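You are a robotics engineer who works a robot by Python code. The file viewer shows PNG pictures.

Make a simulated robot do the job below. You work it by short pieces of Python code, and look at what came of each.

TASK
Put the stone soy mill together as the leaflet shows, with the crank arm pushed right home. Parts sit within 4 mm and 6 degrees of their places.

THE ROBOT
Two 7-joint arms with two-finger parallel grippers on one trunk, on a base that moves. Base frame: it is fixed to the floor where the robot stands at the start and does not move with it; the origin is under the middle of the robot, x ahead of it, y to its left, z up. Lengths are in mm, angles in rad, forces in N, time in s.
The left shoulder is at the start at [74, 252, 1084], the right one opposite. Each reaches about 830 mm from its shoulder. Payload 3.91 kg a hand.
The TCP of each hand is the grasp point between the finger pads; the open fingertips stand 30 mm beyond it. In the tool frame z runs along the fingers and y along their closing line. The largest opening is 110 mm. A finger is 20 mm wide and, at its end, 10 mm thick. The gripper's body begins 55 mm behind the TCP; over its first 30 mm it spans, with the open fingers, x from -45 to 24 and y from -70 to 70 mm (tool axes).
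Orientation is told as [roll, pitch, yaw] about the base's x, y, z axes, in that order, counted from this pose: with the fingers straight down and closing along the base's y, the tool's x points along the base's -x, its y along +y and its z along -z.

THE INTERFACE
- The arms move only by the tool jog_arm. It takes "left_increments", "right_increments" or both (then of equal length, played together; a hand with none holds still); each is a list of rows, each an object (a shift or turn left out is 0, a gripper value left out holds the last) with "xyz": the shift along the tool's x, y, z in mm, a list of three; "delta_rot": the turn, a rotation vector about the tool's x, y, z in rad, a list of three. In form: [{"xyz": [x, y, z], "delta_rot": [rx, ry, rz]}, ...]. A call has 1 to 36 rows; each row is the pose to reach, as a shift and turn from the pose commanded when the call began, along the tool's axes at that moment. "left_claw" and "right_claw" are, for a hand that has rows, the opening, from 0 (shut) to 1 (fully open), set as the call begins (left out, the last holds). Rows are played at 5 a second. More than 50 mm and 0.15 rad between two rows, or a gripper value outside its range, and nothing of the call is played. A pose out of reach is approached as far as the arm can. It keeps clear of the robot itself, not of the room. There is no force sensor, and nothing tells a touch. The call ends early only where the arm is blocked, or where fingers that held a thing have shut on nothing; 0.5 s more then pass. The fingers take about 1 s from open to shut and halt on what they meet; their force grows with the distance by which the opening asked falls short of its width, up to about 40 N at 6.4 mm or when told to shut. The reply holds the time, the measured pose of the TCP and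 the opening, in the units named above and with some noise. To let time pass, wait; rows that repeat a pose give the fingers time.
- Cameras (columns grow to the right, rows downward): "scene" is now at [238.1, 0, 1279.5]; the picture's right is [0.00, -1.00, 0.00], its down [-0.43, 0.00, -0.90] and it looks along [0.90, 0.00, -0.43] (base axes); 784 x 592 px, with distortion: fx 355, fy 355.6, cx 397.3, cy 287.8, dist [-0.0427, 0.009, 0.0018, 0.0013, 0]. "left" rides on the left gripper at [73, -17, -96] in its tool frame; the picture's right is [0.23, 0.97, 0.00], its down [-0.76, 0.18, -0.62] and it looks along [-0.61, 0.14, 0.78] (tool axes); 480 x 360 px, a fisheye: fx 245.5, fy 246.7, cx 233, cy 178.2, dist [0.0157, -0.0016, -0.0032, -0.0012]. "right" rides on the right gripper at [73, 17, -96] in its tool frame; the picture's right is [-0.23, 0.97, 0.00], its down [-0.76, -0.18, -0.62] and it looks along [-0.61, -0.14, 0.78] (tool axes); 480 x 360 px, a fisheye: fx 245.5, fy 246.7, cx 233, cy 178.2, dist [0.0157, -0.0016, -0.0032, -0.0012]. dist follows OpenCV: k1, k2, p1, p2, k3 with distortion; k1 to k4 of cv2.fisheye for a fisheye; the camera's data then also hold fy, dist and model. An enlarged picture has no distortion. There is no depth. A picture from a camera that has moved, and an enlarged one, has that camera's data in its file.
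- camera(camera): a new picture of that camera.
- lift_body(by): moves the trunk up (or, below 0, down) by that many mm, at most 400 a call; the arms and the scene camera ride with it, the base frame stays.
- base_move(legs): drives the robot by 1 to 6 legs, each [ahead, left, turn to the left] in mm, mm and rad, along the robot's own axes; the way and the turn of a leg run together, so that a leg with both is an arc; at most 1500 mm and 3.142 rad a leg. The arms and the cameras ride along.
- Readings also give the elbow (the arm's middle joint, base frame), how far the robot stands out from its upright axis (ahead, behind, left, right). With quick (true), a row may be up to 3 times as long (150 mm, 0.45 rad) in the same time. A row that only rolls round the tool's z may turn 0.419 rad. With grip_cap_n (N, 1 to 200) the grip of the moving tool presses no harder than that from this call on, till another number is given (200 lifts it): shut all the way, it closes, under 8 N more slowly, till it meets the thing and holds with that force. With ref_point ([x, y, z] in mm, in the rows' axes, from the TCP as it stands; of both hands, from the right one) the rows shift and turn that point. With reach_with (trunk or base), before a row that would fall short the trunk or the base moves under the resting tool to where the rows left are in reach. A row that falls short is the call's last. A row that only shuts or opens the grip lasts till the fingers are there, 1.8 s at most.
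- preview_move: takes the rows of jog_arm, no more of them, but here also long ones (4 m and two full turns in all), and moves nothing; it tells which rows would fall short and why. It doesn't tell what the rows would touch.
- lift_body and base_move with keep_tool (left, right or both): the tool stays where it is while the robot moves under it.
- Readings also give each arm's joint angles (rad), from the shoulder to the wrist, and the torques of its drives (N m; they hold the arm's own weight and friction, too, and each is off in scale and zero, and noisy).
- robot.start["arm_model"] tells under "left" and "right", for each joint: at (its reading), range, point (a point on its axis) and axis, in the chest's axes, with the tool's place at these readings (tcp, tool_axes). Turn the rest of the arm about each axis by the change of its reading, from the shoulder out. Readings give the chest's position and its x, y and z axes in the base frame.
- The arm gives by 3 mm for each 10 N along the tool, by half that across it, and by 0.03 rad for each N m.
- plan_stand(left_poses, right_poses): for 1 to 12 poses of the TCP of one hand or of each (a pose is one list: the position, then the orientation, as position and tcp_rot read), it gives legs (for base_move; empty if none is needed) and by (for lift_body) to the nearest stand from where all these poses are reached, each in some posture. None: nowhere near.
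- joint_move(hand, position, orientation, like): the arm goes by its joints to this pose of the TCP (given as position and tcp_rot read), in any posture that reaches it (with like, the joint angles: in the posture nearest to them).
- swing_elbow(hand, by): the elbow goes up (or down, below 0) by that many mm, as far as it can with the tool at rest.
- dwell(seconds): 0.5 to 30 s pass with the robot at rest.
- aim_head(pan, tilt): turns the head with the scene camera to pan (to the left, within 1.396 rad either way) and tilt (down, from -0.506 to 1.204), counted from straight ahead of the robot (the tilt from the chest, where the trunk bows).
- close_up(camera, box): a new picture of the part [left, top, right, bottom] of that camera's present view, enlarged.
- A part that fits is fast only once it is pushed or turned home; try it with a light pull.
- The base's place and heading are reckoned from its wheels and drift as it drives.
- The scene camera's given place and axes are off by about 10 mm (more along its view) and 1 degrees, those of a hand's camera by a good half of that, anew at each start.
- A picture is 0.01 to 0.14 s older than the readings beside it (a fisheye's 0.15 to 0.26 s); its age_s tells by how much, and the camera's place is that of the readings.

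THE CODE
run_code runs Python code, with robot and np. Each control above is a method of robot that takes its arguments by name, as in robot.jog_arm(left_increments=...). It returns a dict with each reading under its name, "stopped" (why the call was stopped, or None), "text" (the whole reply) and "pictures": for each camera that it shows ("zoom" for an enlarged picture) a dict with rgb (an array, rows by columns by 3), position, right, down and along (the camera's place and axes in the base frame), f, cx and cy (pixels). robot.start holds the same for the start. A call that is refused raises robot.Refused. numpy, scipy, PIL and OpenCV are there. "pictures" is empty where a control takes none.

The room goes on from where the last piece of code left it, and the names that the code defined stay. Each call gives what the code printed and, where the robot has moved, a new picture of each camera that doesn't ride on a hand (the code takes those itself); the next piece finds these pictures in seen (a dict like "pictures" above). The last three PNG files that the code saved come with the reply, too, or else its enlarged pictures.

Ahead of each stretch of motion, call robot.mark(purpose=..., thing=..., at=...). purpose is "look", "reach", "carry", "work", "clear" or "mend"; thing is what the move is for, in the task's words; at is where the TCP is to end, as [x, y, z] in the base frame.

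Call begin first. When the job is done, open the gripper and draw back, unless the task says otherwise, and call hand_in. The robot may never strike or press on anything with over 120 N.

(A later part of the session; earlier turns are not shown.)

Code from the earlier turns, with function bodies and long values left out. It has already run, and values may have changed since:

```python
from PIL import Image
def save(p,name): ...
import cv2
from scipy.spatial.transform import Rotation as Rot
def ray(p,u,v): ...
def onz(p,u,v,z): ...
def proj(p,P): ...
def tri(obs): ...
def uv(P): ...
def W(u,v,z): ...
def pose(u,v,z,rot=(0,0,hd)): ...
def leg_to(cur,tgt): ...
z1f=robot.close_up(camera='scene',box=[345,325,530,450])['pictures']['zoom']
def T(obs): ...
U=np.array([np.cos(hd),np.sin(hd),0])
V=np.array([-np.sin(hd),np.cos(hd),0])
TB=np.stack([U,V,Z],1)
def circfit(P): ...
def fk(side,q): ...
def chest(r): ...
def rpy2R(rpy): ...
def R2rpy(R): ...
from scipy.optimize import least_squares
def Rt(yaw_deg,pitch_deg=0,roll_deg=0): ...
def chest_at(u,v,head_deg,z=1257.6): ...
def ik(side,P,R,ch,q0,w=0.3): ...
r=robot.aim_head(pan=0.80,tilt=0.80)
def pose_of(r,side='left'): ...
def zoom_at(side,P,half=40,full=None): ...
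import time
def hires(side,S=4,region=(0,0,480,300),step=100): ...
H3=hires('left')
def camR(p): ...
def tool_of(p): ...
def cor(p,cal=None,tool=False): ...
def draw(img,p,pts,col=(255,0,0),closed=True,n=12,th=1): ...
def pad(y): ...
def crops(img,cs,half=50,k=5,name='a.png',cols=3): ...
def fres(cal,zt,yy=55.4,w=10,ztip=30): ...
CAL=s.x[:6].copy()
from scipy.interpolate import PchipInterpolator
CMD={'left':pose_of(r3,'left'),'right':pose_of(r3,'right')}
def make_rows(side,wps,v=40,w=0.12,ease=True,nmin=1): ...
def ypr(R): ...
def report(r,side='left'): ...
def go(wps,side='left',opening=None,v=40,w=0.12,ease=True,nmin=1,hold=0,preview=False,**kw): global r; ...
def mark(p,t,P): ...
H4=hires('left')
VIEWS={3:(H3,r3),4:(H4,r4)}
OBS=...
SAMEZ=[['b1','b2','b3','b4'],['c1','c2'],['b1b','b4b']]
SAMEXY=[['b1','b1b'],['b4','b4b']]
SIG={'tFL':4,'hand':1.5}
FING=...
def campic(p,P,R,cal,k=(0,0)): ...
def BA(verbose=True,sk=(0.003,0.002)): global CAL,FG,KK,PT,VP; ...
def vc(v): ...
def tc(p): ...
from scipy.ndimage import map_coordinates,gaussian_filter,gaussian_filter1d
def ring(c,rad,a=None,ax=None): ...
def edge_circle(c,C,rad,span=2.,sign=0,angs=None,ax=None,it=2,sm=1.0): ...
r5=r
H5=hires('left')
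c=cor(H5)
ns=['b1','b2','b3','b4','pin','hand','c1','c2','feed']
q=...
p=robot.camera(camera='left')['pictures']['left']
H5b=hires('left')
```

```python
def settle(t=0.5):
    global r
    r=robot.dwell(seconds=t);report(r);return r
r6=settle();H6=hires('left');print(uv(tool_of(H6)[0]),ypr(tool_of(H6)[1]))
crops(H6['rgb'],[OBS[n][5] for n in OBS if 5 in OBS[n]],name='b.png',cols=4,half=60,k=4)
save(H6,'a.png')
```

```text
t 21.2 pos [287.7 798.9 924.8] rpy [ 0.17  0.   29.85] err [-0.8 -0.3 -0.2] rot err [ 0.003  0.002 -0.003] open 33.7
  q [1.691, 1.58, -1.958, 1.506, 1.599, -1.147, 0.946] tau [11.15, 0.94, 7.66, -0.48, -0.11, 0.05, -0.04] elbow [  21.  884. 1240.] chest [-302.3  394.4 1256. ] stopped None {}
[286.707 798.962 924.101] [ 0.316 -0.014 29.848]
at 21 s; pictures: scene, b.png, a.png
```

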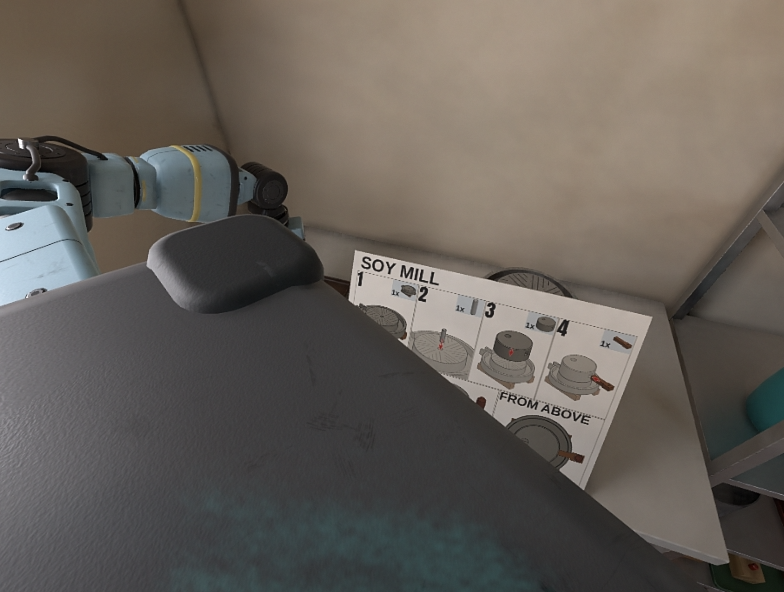

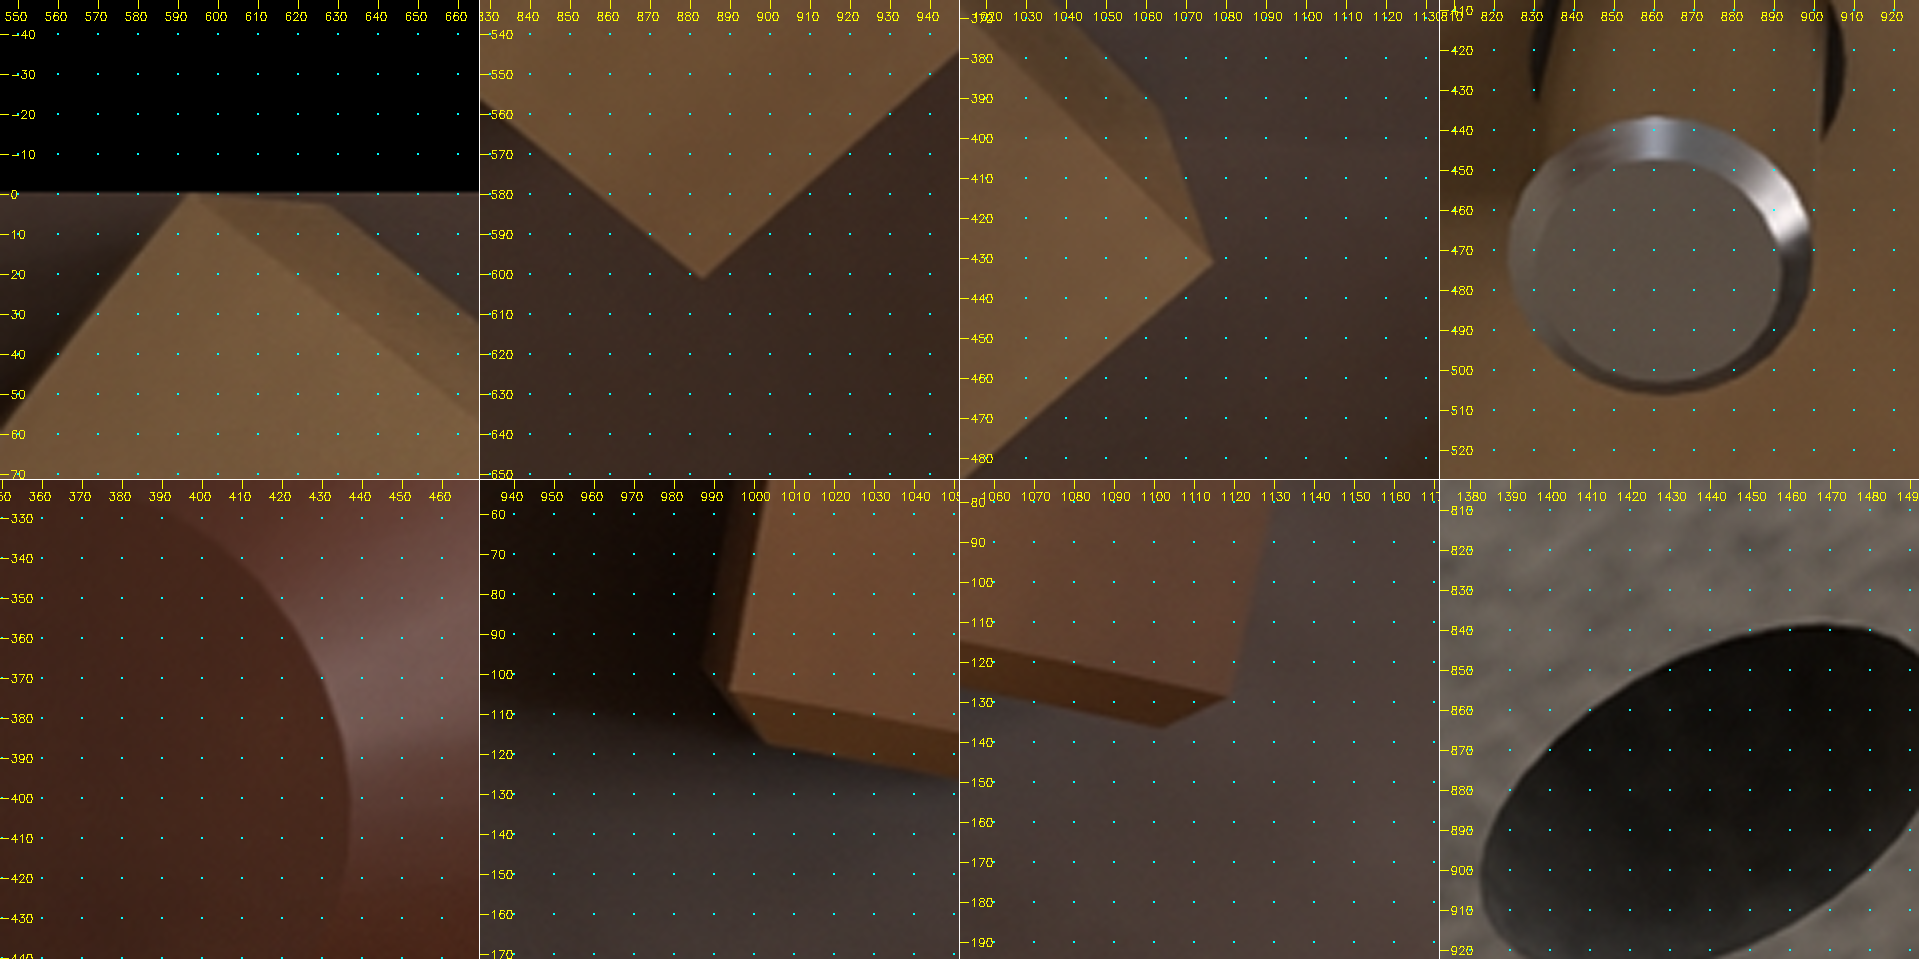

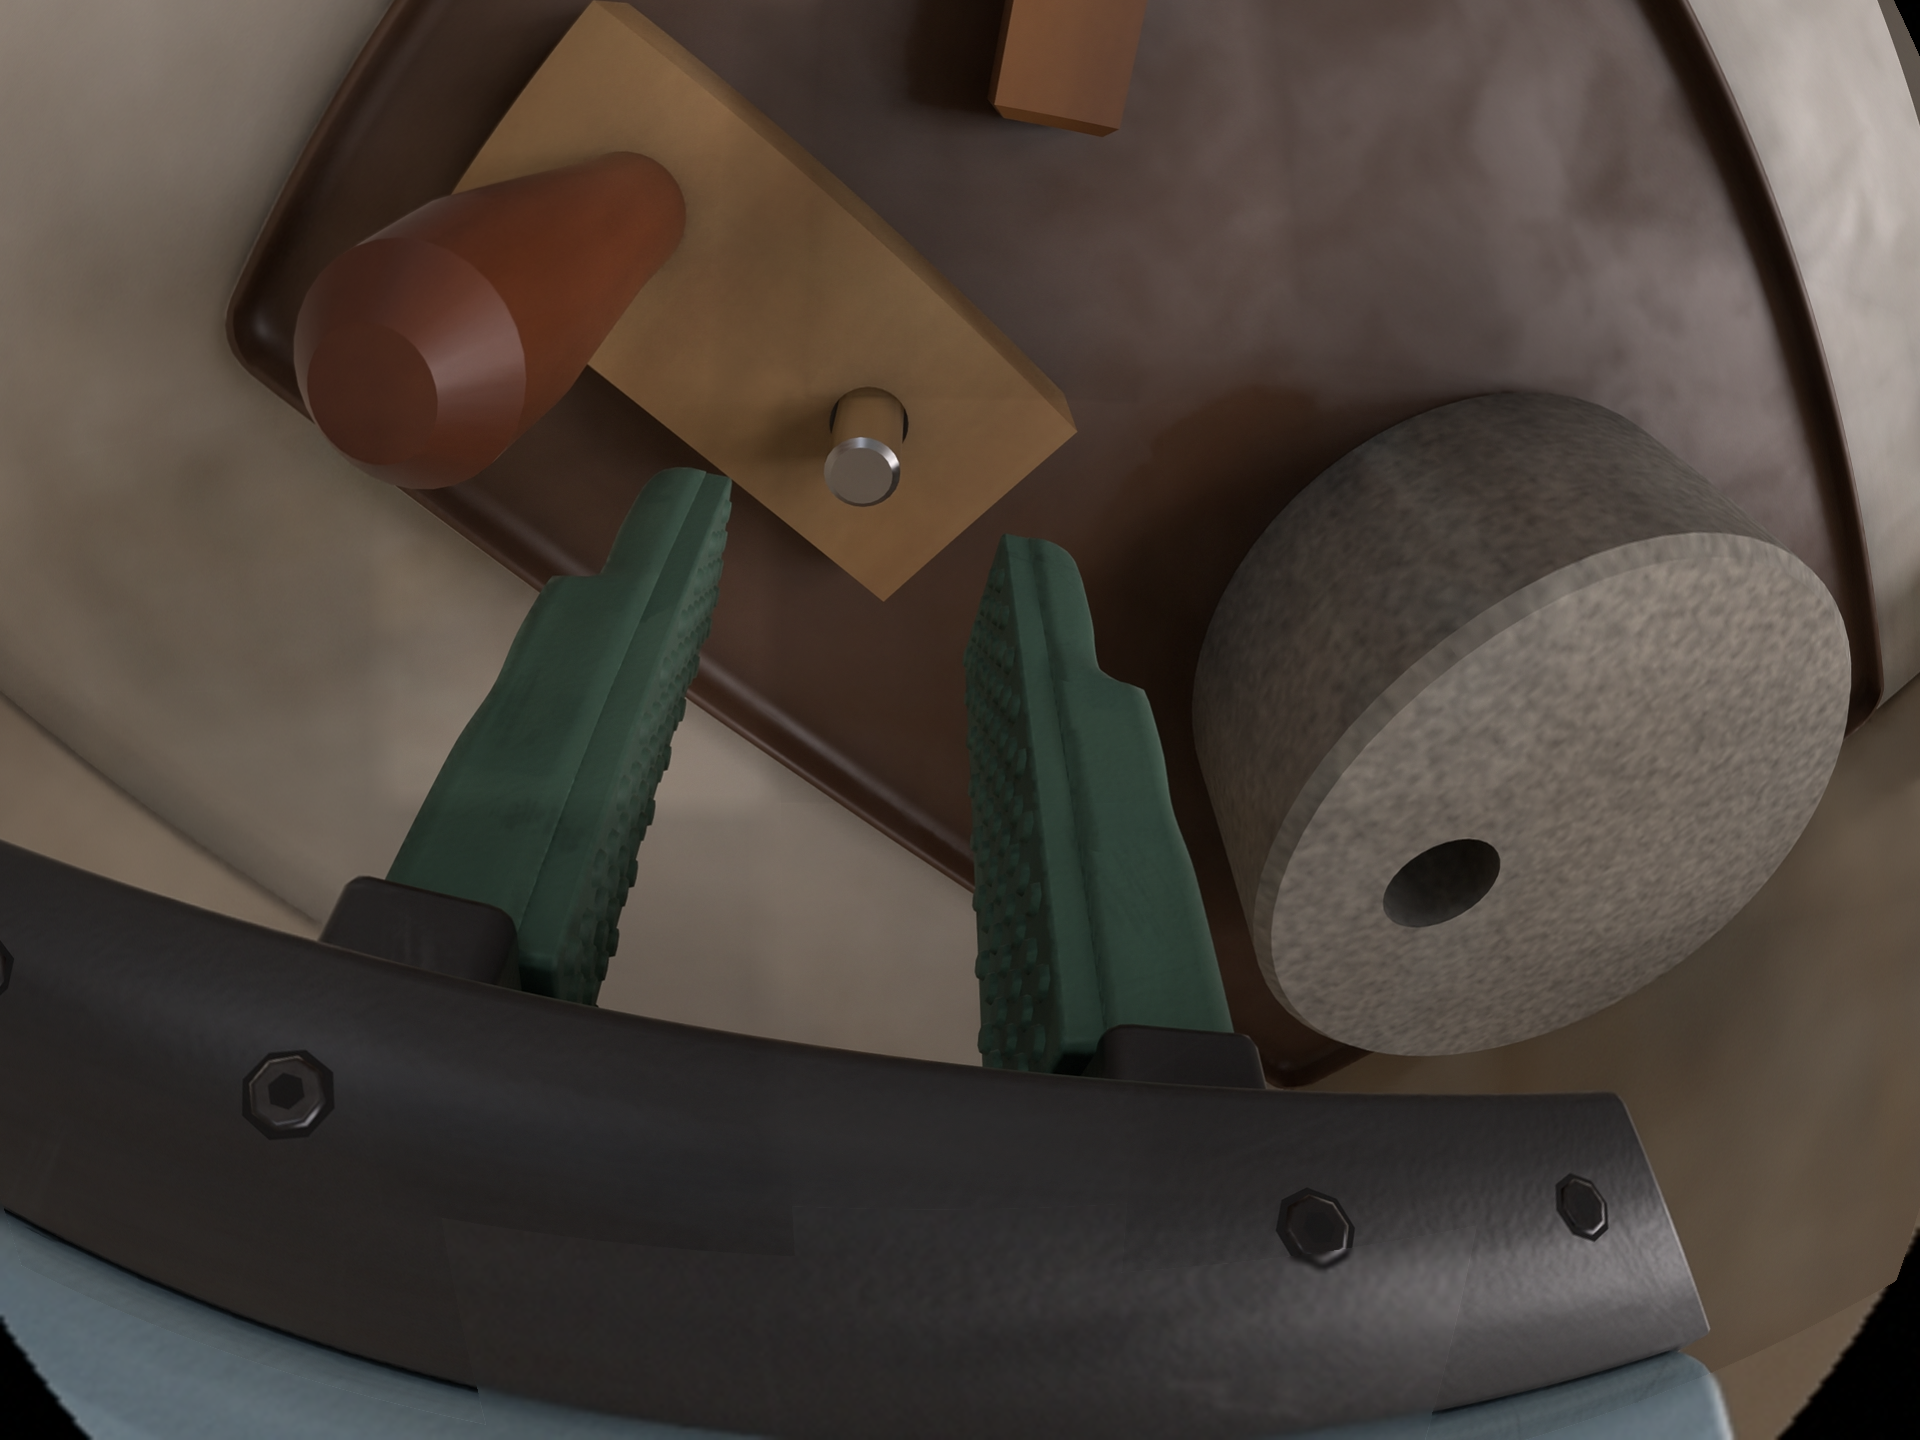

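```python
PSIG={4:6,5:8}
def BA(verbose=True,sk=(0.003,0.002),show=None):
    global CAL,PT,VP,KK,FG
    vs=list(VIEWS);ps=[k for k in OBS if len(OBS[k])>1]
    base={v:tool_of(VIEWS[v][0]) for v in vs};rd={v:pose_of(VIEWS[v][1]) for v in vs}
    X0=[PT[k] if k in PT else tri([(cor(VIEWS[v][0]),*OBS[k][v]) for v in OBS[k]])[0] for k in ps]
    x0=np.r_[CAL,-44,.4,10,0,0,np.zeros(6*len(vs)),np.ravel(X0)]
    def unpack(x):
        vp={v:(base[v][0]+x[11+6*i:14+6*i],Rot.from_rotvec(x[14+6*i:17+6*i]).as_matrix()@base[v][1]) for i,v in enumerate(vs)}
        return x[:6],vp,dict(zip(ps,x[11+6*len(vs):].reshape(-1,3)))
    def f(x,lab=None):
        cal,vp,pt=unpack(x);res=[];k=x[9:11]
        def add(n,a):
            res.append(np.ravel(a))
            if lab is not None: lab.append((n,np.ravel(a)))
        add('prior',np.r_[cal[3:]/.012,(x[7]-.4)/.4,(x[8]-10)/.3,k[0]/sk[0],k[1]/sk[1]])
        c=campic(H3,np.zeros(3),np.eye(3),cal,k)
        add('fing',(proj(c,[(a*x[8],b*(o/2+x[7]),x[6] if t else 30) for o,a,b,t,_ in FING])-np.array([q[-1] for q in FING]))/np.array([[3. if q[3] else 1.] for q in FING]))
        for i,v in enumerate(vs):
            c=campic(VIEWS[v][0],*vp[v],cal,k);ks=[n for n in ps if v in OBS[n]]
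            if ks: add(('view',v,ks),(proj(c,[pt[n] for n in ks])-np.array([OBS[n][v] for n in ks]))/np.array([[SIG.get(n,.6)] for n in ks]))
            g=PSIG.get(v,1);g2=max(1,g/3)
            add(('pose',v),np.r_[x[11+6*i:14+6*i]/.7/g,x[14+6*i:17+6*i]/.002/g2,(vp[v][0]-rd[v][0])/.7/g,Rot.from_matrix(vp[v][1]@rd[v][1].T).as_rotvec()/.002/g2])
        for g in SAMEZ:
            g=[n for n in g if n in pt];add('z',[(pt[n][2]-pt[g[0]][2])/.15 for n in g[1:]])
        for a,b in SAMEXY: add('xy',(pt[a]-pt[b])[:2]/.15)
        return np.concatenate(res)
    sc=np.r_[1,1,1,.003,.003,.003,1,1,1,.003,.003,np.tile([1,1,1,.003,.003,.003],len(vs)),np.ones(3*len(ps))]
    s=least_squares(f,x0,x_scale=sc,loss='soft_l1',f_scale=2.5);CAL,VP,PT=unpack(s.x);KK=s.x[9:11];FG=s.x[6:9]
    sd=np.sqrt(np.diag(np.linalg.inv(s.jac.T@s.jac)))
    print('cal',s.x[:11].round(4).tolist(),'sd',sd[:11].round(4).tolist(),'chi2',round(2*s.cost,1),len(s.fun)-len(x0))
    lab=[];f(s.x,lab)
    if verbose:
        for n,a in lab:
            if len(a) and np.abs(a).max()>2.2: print(n,a.round(1))
        for i,n in enumerate(ps):
            if show is None or n in show: print(n,uv(PT[n]).round(1),sd[11+6*len(vs)+3*i:][:3].round(1))
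        for v in vs[-4:]: print('view',v,uv(VP[v][0]).round(1),ypr(VP[v][1]).round(2))
VIEWS[6]=(H6,r6)
for n,q in {'b1':(593,-0.5),'b1b':(627.5,2.5),'b3':(883,601.3),'b4':(1077,431),'pin':(860.8,475),'hand':(372,394),'c1':(993.7,104.2),'c2':(1118.7,129),'feed':(1441.3,882.5)}.items(): OBS[n][6]=q
SIG['feed']=1.5;SIG['hand']=2
BA()
def intool(v,P): return VP[v][1].T@(P-VP[v][0])
print(np.linalg.norm(PT['b1']-PT['b4']),np.linalg.norm(PT['b3']-PT['b4']),np.linalg.norm(PT['c1']-PT['c2']))
print('pin in tool',intool(6,PT['pin']),'hole',intool(6,onz(vc(6),868.5,423,PT['b1'][2])),'handle',intool(6,PT['hand']))
```

```text
cal [-7.3523, 12.6628, 14.3376, -0.0019, 0.0054, -0.007, -44.3731, 0.5912, 9.736, 0.0007, -0.0] sd [0.3076, 0.2179, 0.4987, 0.0012, 0.0024, 0.0014, 0.3055, 0.1152, 0.0742, 0.0023, 0.0017] chi2 23.8 95
b1 [260.4 716.2 843.5] [0.6 0.5 0.9]
b2 [310.3 715.  843.5] [0.7 0.6 0.9]
b3 [313.1 825.  843.5] [0.8 0.5 0.9]
b4 [263.  826.2 843.5] [0.7 0.6 0.9]
b1b [260.4 716.2 823.7] [0.6 0.5 1. ]
b4b [263.  826.1 823.7] [0.7 0.6 1. ]
pin [288.2 799.1 863.3] [0.9 0.5 1.5]
hand [285.8 742.6 928.4] [0.8 0.8 1.4]
c1 [233.  775.8 844. ] [0.6 0.5 1. ]
c2 [221.8 792.3 843.9] [0.6 0.5 1. ]
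feed [262.6 929.  889.1] [1.2 1.3 1.4]
tFL [  46.2 1108.4  821.7] [2.6 8.4 6.9]
view 3 [  71.8  377.5 1340.2] [  0.05  -0.18 -28.87]
view 4 [ 262.7  778.8 1039. ] [-0.18  0.42 21.86]
view 5 [286.7 797.7 930.8] [ 0.3  0.3 29.6]
view 6 [287.2 799.  924.4] [ 0.25 -0.04 29.88]
109.98830573679076 50.071059542990234 20.01769929551188
pin in tool [-0.845 -0.747 61.108] hole [ 0.217 -0.887 80.892] handle [ 29.239 -48.238  -4.281]
at 21 s; pictures: none, as the robot has not moved
```

```python
def rel(x=0,y=0,z=0,rot=(0,0,0),side='left'):
    P,R=CMD[side];return (P+R@np.array([x,y,z]),R@Rot.from_rotvec(rot).as_matrix())
def relw(u=0,v=0,z=0,side='left'):
    P,R=CMD[side];return (P+TB@np.array([u,v,z]),R)
def grip(opening,side='left',**kw):
    global r
    r=robot.jog_arm(**{side+'_increments':[{'xyz':[0,0,0]}],side+'_claw':float(np.clip(opening/110.,0,1))},**kw);report(r,side);return r
def look(n,region=(0,0,480,300),t=0.5):
    rr=settle(t);H=hires('left',region=region);VIEWS[n]=(H,rr);return H
go([rel(-0.6,-0.8,44)],v=18)
grip(0)
H7=hires('left',region=(120,50,320,250));r7=r
Image.fromarray(H7['rgb'][250:950,480:1280]).resize((1600,1400),Image.LANCZOS).save('a.png')
```

```text
t 22.4 pos [288.  798.9 881.3] rpy [ 0.17  0.11 29.85] err [-1.4  0.1  0.3] rot err [ 0.002  0.003 -0.003] open 33.7
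  q [1.593, 1.506, -2.007, 1.429, 1.649, -1.007, 0.929] tau [11.54, 1.93, 6.67, -0.95, -0.15, 0.12, -0.07] elbow [  37.  874. 1233.] chest [-302.3  394.4 1256. ] stopped None {"left joints allow a turn about the tool's z of": [3.84, -1.92]}
t 23.2 pos [289.  798.8 881.3] rpy [ 0.23  0.   30.25] err [-0.4 -0.   0.3] rot err [0.004 0.002 0.004] open 10.4
  q [1.595, 1.508, -2.005, 1.431, 1.648, -1.009, 0.937] tau [10.82, 2.15, 6.39, -0.79, -0.12, -0.01, -0.02] elbow [  36.  876. 1235.] chest [-302.5  394.3 1256. ] stopped None {"left joints allow a turn about the tool's z of": [3.84, -1.92]}
at 23 s; pictures: scene, a.png
```

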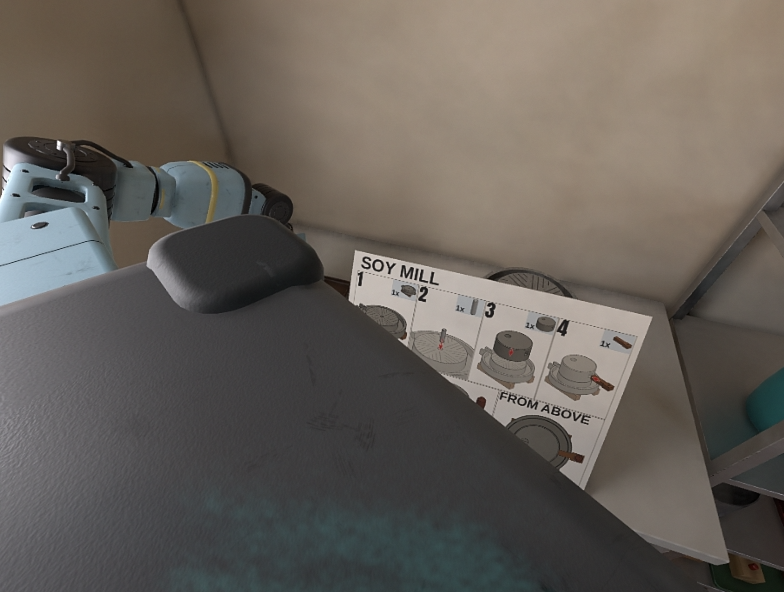

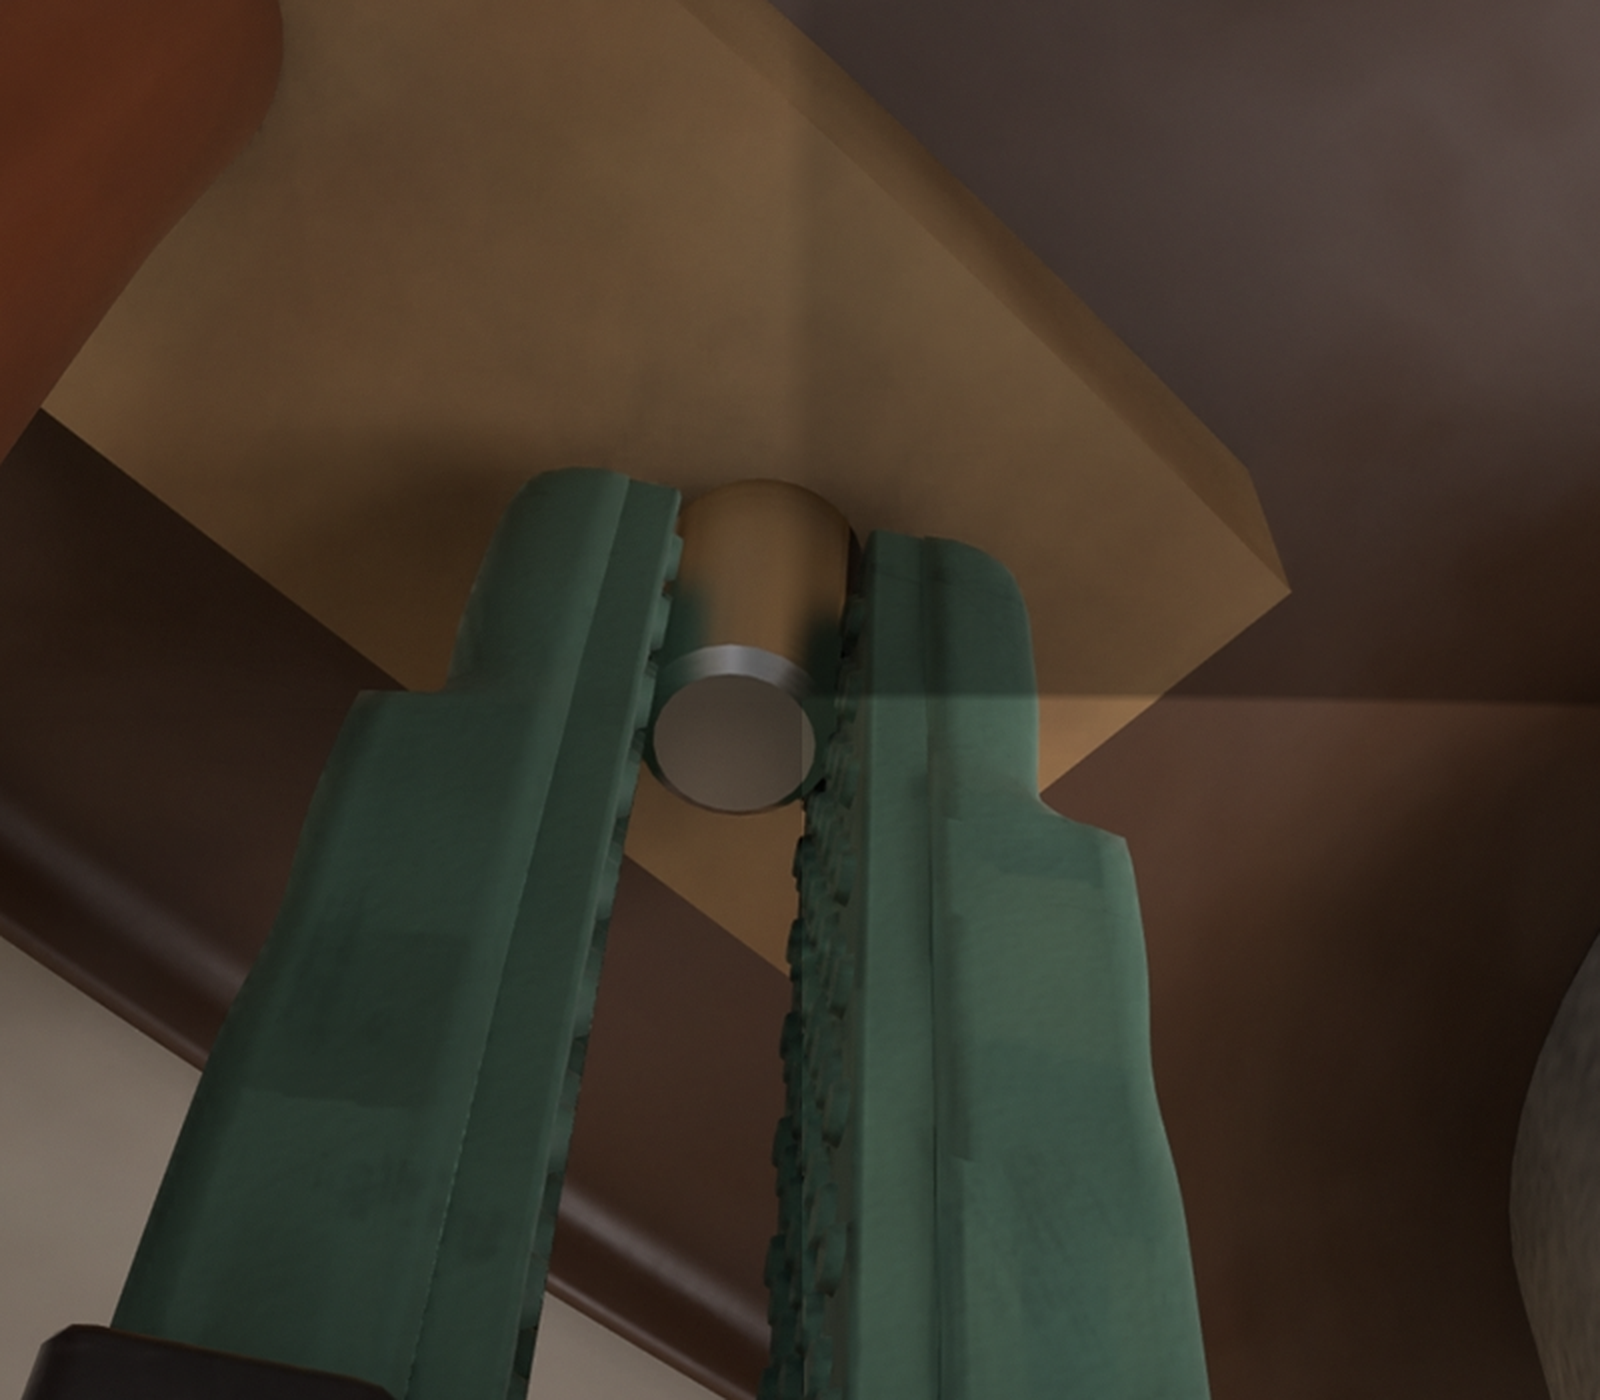

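```python
def make_rows(side,wps,v=40,w=0.12,ease=True,nmin=1):
    P0,R0_=CMD[side]
    X=[np.zeros(6)]
    for q in wps: X.append(np.r_[TB.T@(np.array(q[0])-P0),Rot.from_matrix(R0_.T@q[1]).as_rotvec()])
    vv=np.array([q[2] if len(q)>2 else v for q in wps],float)
    X=np.array(X);dd=np.diff(X,axis=0)
    seg=np.maximum(np.maximum(np.linalg.norm(dd[:,:3],axis=1)/vv,np.linalg.norm(dd[:,3:],axis=1)/w),1e-3)
    sN=np.r_[0,np.cumsum(seg)];f=PchipInterpolator(sN,X)
    for n in range(max(nmin,int(np.ceil(sN[-1]))),80):
        sp=np.ones(n)
        if ease: sp=np.minimum(1,np.minimum(np.arange(n)+1,n-np.arange(n))/3.)
        if sp.sum()<sN[-1]*.9*sp.max(): continue
        ss=np.cumsum(sp)/sp.sum()*sN[-1];Y=f(ss);Y[-1]=X[-1]
        d=np.diff(np.vstack([np.zeros(6),Y]),axis=0)
        if np.linalg.norm(d[:,:3],axis=1).max()<=49 and np.linalg.norm(d[:,3:],axis=1).max()<=.145: break
    return [{'xyz':[float(a) for a in R0_.T@TB@y[:3]],'delta_rot':[float(a) for a in y[3:]]} for y in Y]
wp=[relw(z=35)+(16,),(W(310,780,1000),Rt(26),35),(W(350,600,1035),Rt(10)),(W(355,280,1020),Rt(-20))]
go(wp+[(W(355,280,935),Rt(-20))],preview=True)
```

```text
24 every row is in reach
at 23 s; pictures: scene
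```

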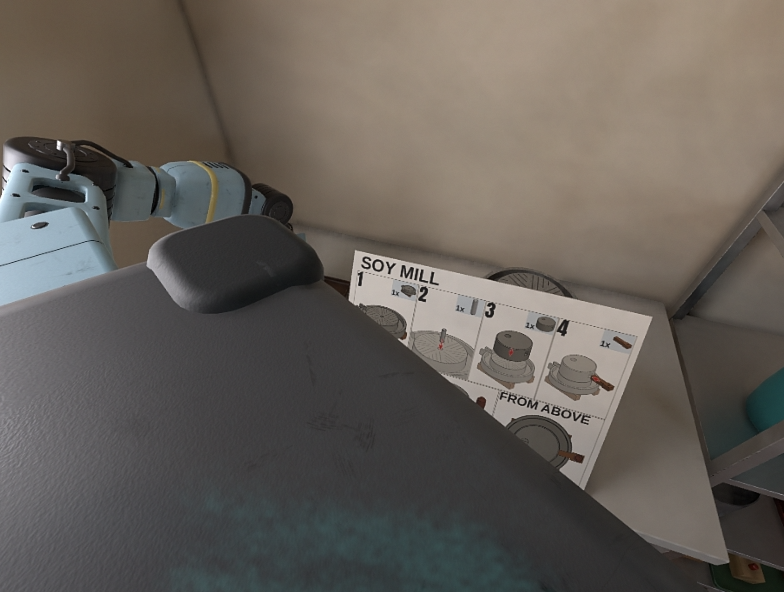

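```python
mark('carry','pin',W(355,280,940))
go(wp)
H8=look(8);save(H8,'a.png')
R8=robot.camera(camera='right')['pictures']['right'];z=zoom_at('right',W(355,280,960),60,R8);save(z,'b.png')
```

```text
t 27.7 pos [ 353.3  279.8 1020.2] rpy [ -0.34   0.   -19.88] err [-1.7 -0.2  0.2] rot err [-0.006  0.002  0.002] open 10.4
  q [1.723, 0.314, -1.773, 0.785, 1.719, -1.426, 0.62] tau [33.43, 0.13, 5.52, -0.89, -0.1, 0.16, -0.01] elbow [ 158.  515. 1249.] chest [-302.9  396.6 1257.8] stopped None {"left joints allow a turn about the tool's z of": [3.491, -2.443]}
t 28.2 pos [ 354.6  280.2 1020.8] rpy [ -0.34   0.   -19.88] err [-0.4  0.2  0.8] rot err [-0.006  0.002  0.002] open 10.4
  q [1.723, 0.311, -1.772, 0.777, 1.721, -1.426, 0.616] tau [33.06, -0.22, 5.35, -0.76, -0.15, 0.09, 0.02] elbow [ 158.  516. 1250.] chest [-302.9  396.6 1257.7] stopped None {}
at 28 s; pictures: scene, a.png, b.png
```

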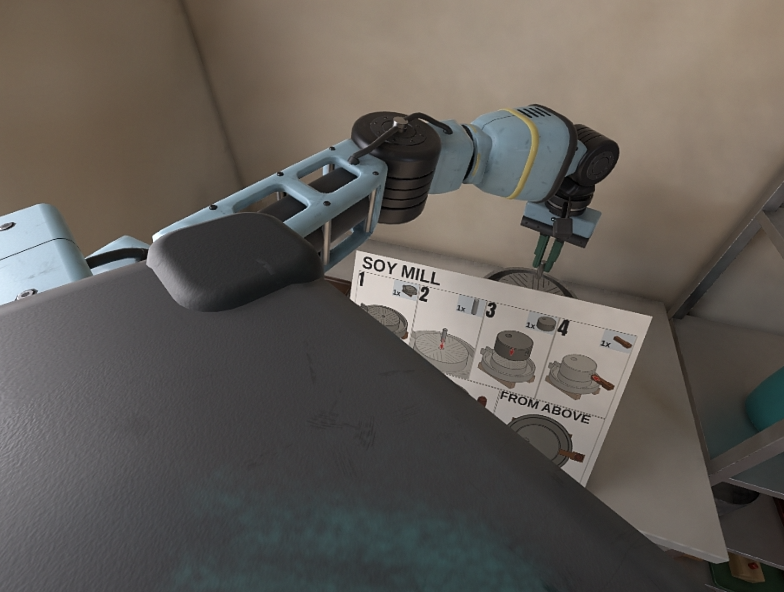

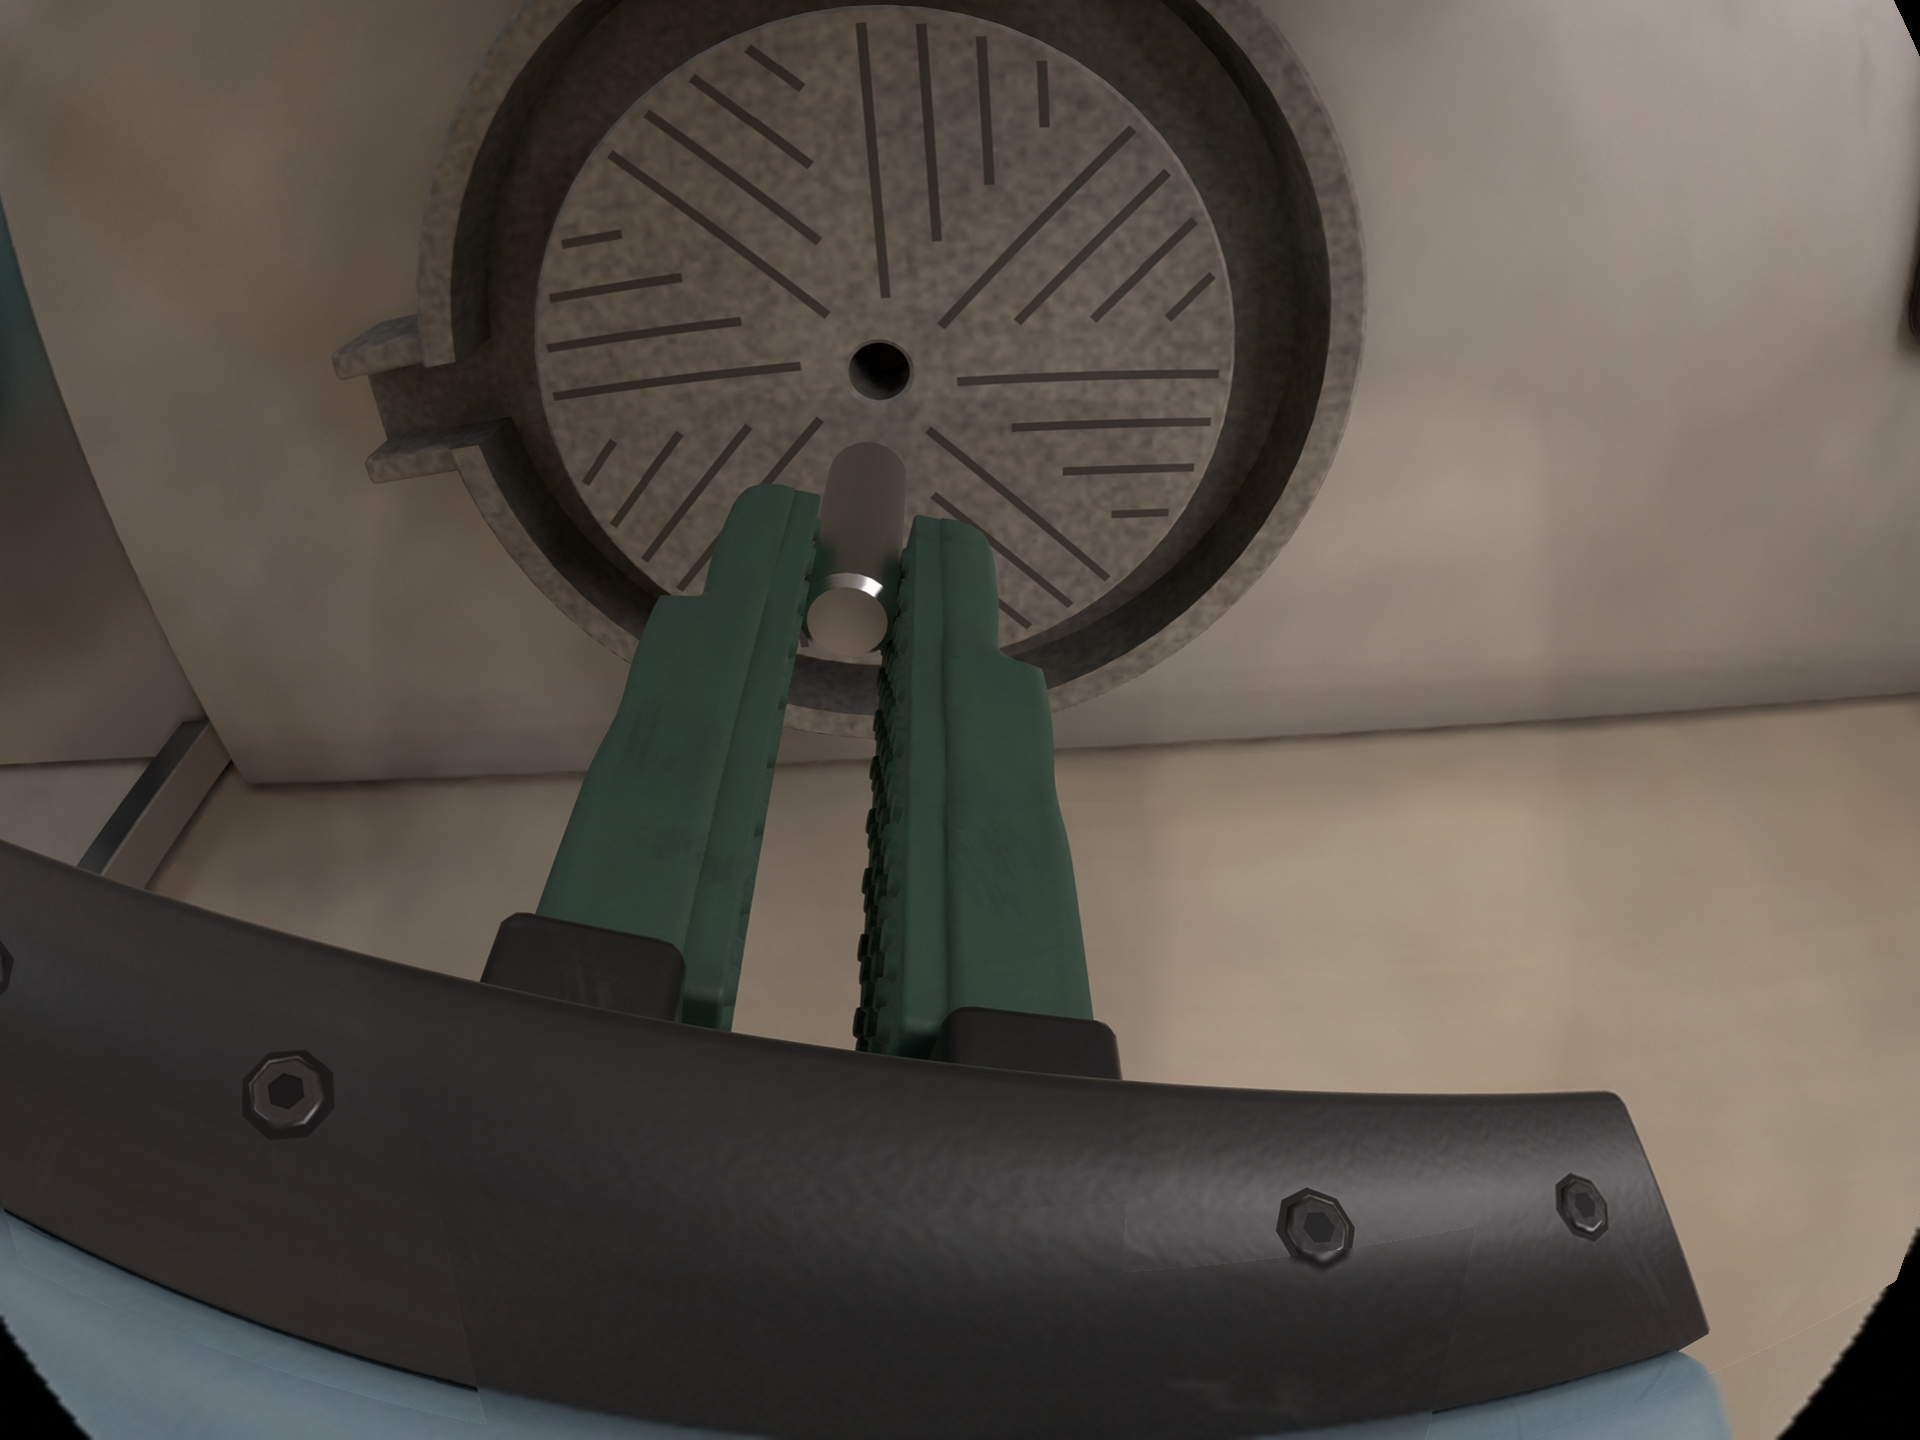

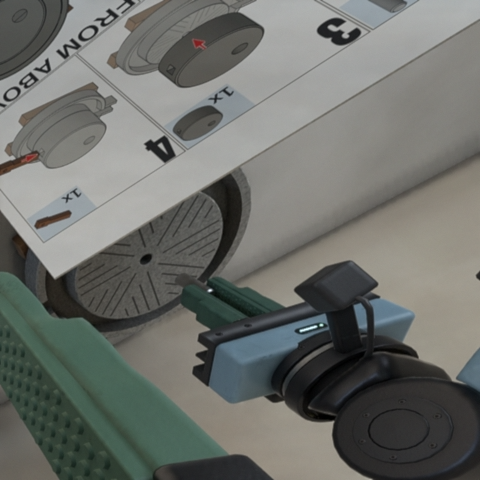

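```python
def ortho(c,C,half,res=0.25,ax=None,color=False):
    e1,e2=(U,V) if ax is None else ax
    n=int(round(half/res));g=np.arange(-n,n+1)*res
    A,B=np.meshgrid(g,g)  # cols: -e2 , rows: -e1  (view from above, e1 up, e2 left)
    P=np.array(C)-A.reshape(-1,1)*e2-B.reshape(-1,1)*e1
    q=proj(c,P).reshape(len(g),len(g),2).astype(np.float32)
    im=cv2.remap(c['rgb'],q[...,0],q[...,1],cv2.INTER_CUBIC)
    return im if color else im.astype(np.float32).mean(2)
def match(cref,cnew,P,half=5,search=5,res=0.2,off=np.zeros(3)):
    a=ortho(cref,P,half,res);b=ortho(cnew,P+off,half+search,res)
    a=gaussian_filter(a,1.2);b=gaussian_filter(b,1.2)
    m=cv2.matchTemplate(b,a,cv2.TM_CCOEFF_NORMED);_,mx,_,(x,y)=cv2.minMaxLoc(m)
    if not(0<x<m.shape[1]-1 and 0<y<m.shape[0]-1): return None,0,None
    sx=.5*(m[y,x-1]-m[y,x+1])/(m[y,x-1]-2*m[y,x]+m[y,x+1]);sy=.5*(m[y-1,x]-m[y+1,x])/(m[y-1,x]-2*m[y,x]+m[y+1,x])
    c0=(m.shape[0]-1)/2;d=off-(x+sx-c0)*res*V-(y+sy-c0)*res*U
    return tuple(proj(cnew,P+d)[0]),mx,d
c8=cor(H8);c3=vc(3)
X,e=tri([(c8,881,370),(c3,888,656)]);print(uv(X),e);zm=X[2]
gp=[(881,370),(885,296),(827,315),(800,366),(820,420),(929,430),(958,381),(941,326),(937,240),(989,184),(1044,126),(1018,321),(1093,319),(1168,318),(1012,427),(1063,471),(1112,514),(748,427),(681,434),(613,441),(740,321),(681,277),(620,234),(819,241),(810,164),(802,88),(1133,129),(1218,373),(1107,578),(555,396),(611,155),(646,558)]
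def addpts(prefix,ref,cref,pix,z):
    ns=[]
    for i,q in enumerate(pix):
        n=f'{prefix}{i}';OBS[n]={ref:q};PT[n]=onz(cref,*q,z);SIG[n]=.5;ns.append(n)
    return ns
def track(ns,cref,v,cnew,thr=.85,**kw):
    ds=[];ok=[]
    for n in ns:
        if n not in PT: continue
        q,m,d=match(cref,cnew,PT[n],**kw)
        if m>thr and 3<q[1]: ds.append(d);ok.append((n,q))
    med=np.median(ds,0);k=0
    for (n,q),d in zip(ok,ds):
        if np.linalg.norm(d-med)<2.5: OBS[n][v]=q;k+=1
    print('view',v,'matched',k,'shift',(TB.T@med).round(2))
MN=addpts('m',8,c8,gp,zm);SAMEZ.append(MN)
track(MN,c8,3,c3,thr=.7)
OBS['tBR']={3:(597,828),8:(249,784)};SIG['tBR']=2
BA(show=['m0','tBR','pin'])
c8=vc(8);zm=PT['m0'][2]
e=edge_circle(c8,PT['m0'],74.5,sign=-1,angs=np.arange(30,300,4));print(uv(e[0]),e[1:]);MC=e[0]
e=edge_circle(c8,PT['m0'],6.3,span=1,sign=1);print(uv(e[0]),e[1:])
print('hole in tool',intool(8,MC))
sp=[uv(onz(c8,*q,zm-15)) for q in[(426,367),(454,363),(452,450),(479,446)]];print(sp,np.degrees(np.arctan2(*(np.mean(sp,0)-uv(MC))[[1,0]])))
print('groove dirs',[np.degrees(np.arctan2(*(uv(PT[a])-uv(PT[b]))[[1,0]])) for a,b in(('m29','m3'),('m27','m6'))])
im=H8['rgb'].copy();ct=tc(H8);ex=(np.array([1.,0,0]),np.array([0,1.,0]))
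ptop=onz(ct,847,621,18);print(ptop)
draw(im,ct,ring(ptop,4.8,ax=ex),n=2);draw(im,ct,ring(ptop+[0,0,1.2],6,ax=ex),n=2)
for L in(36,40): draw(im,ct,ring(ptop+[0,0,L-1.2],6,np.linspace(-1.5,1.5,20),ax=ex),n=2,col=(0,255,0),closed=False)
crops(im,[(865,500)],half=190,k=4,name='a.png')
z=zoom_at('right',W(355,280,975),14,R8);Image.fromarray(z['rgb']).resize((960,960),Image.LANCZOS).save('b.png')
save(z1f,'c.png')
```

```text
[355.231 279.502 903.724] [np.float64(1.0387724417205138), np.float64(1.0387724417205682)]
view 3 matched 32 shift [1.15 1.96 0.  ]
cal [-7.5242, 12.8244, 14.6127, -0.0014, 0.0052, -0.006, -44.2764, 0.581, 9.7287, -0.0015, 0.0004] sd [0.2843, 0.1931, 0.4195, 0.0012, 0.0019, 0.0012, 0.288, 0.1154, 0.0741, 0.0016, 0.0016] chi2 41.6 165
pin [288.4 799.1 862.7] [0.8 0.5 1.4]
m0 [355.6 279.2 903.5] [0.6 0.6 1. ]
tBR [519.2 -52.5 818.5] [1.6 7.3 5.5]
view 4 [ 262.7  778.8 1039. ] [-0.17  0.41 21.86]
view 5 [286.7 797.6 930.7] [ 0.3   0.31 29.6 ]
view 6 [287.2 798.9 924.3] [ 0.25 -0.04 29.88]
view 8 [ 354.6  280.2 1019.4] [ -0.32   0.03 -19.8 ]
[355.76  278.702 903.538] (np.float64(74.89638388059717), np.float64(0.03493112678658861))
[355.831 278.689 903.538] (np.float64(6.323686331079273), np.float64(0.02151766480544115))
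hole in tool [ -1.65   -0.407 115.875]
[array([340.158, 169.063, 888.538]), array([340.908, 176.953, 888.538]), array([362.607, 168.648, 888.538]), array([363.057, 176.514, 888.538])] -92.20457580632667
groove dirs [np.float64(-92.56252786892567), np.float64(87.57898503505186)]
[-0.322  0.088 18.   ]
at 28 s; pictures: a.png, b.png, c.png
```

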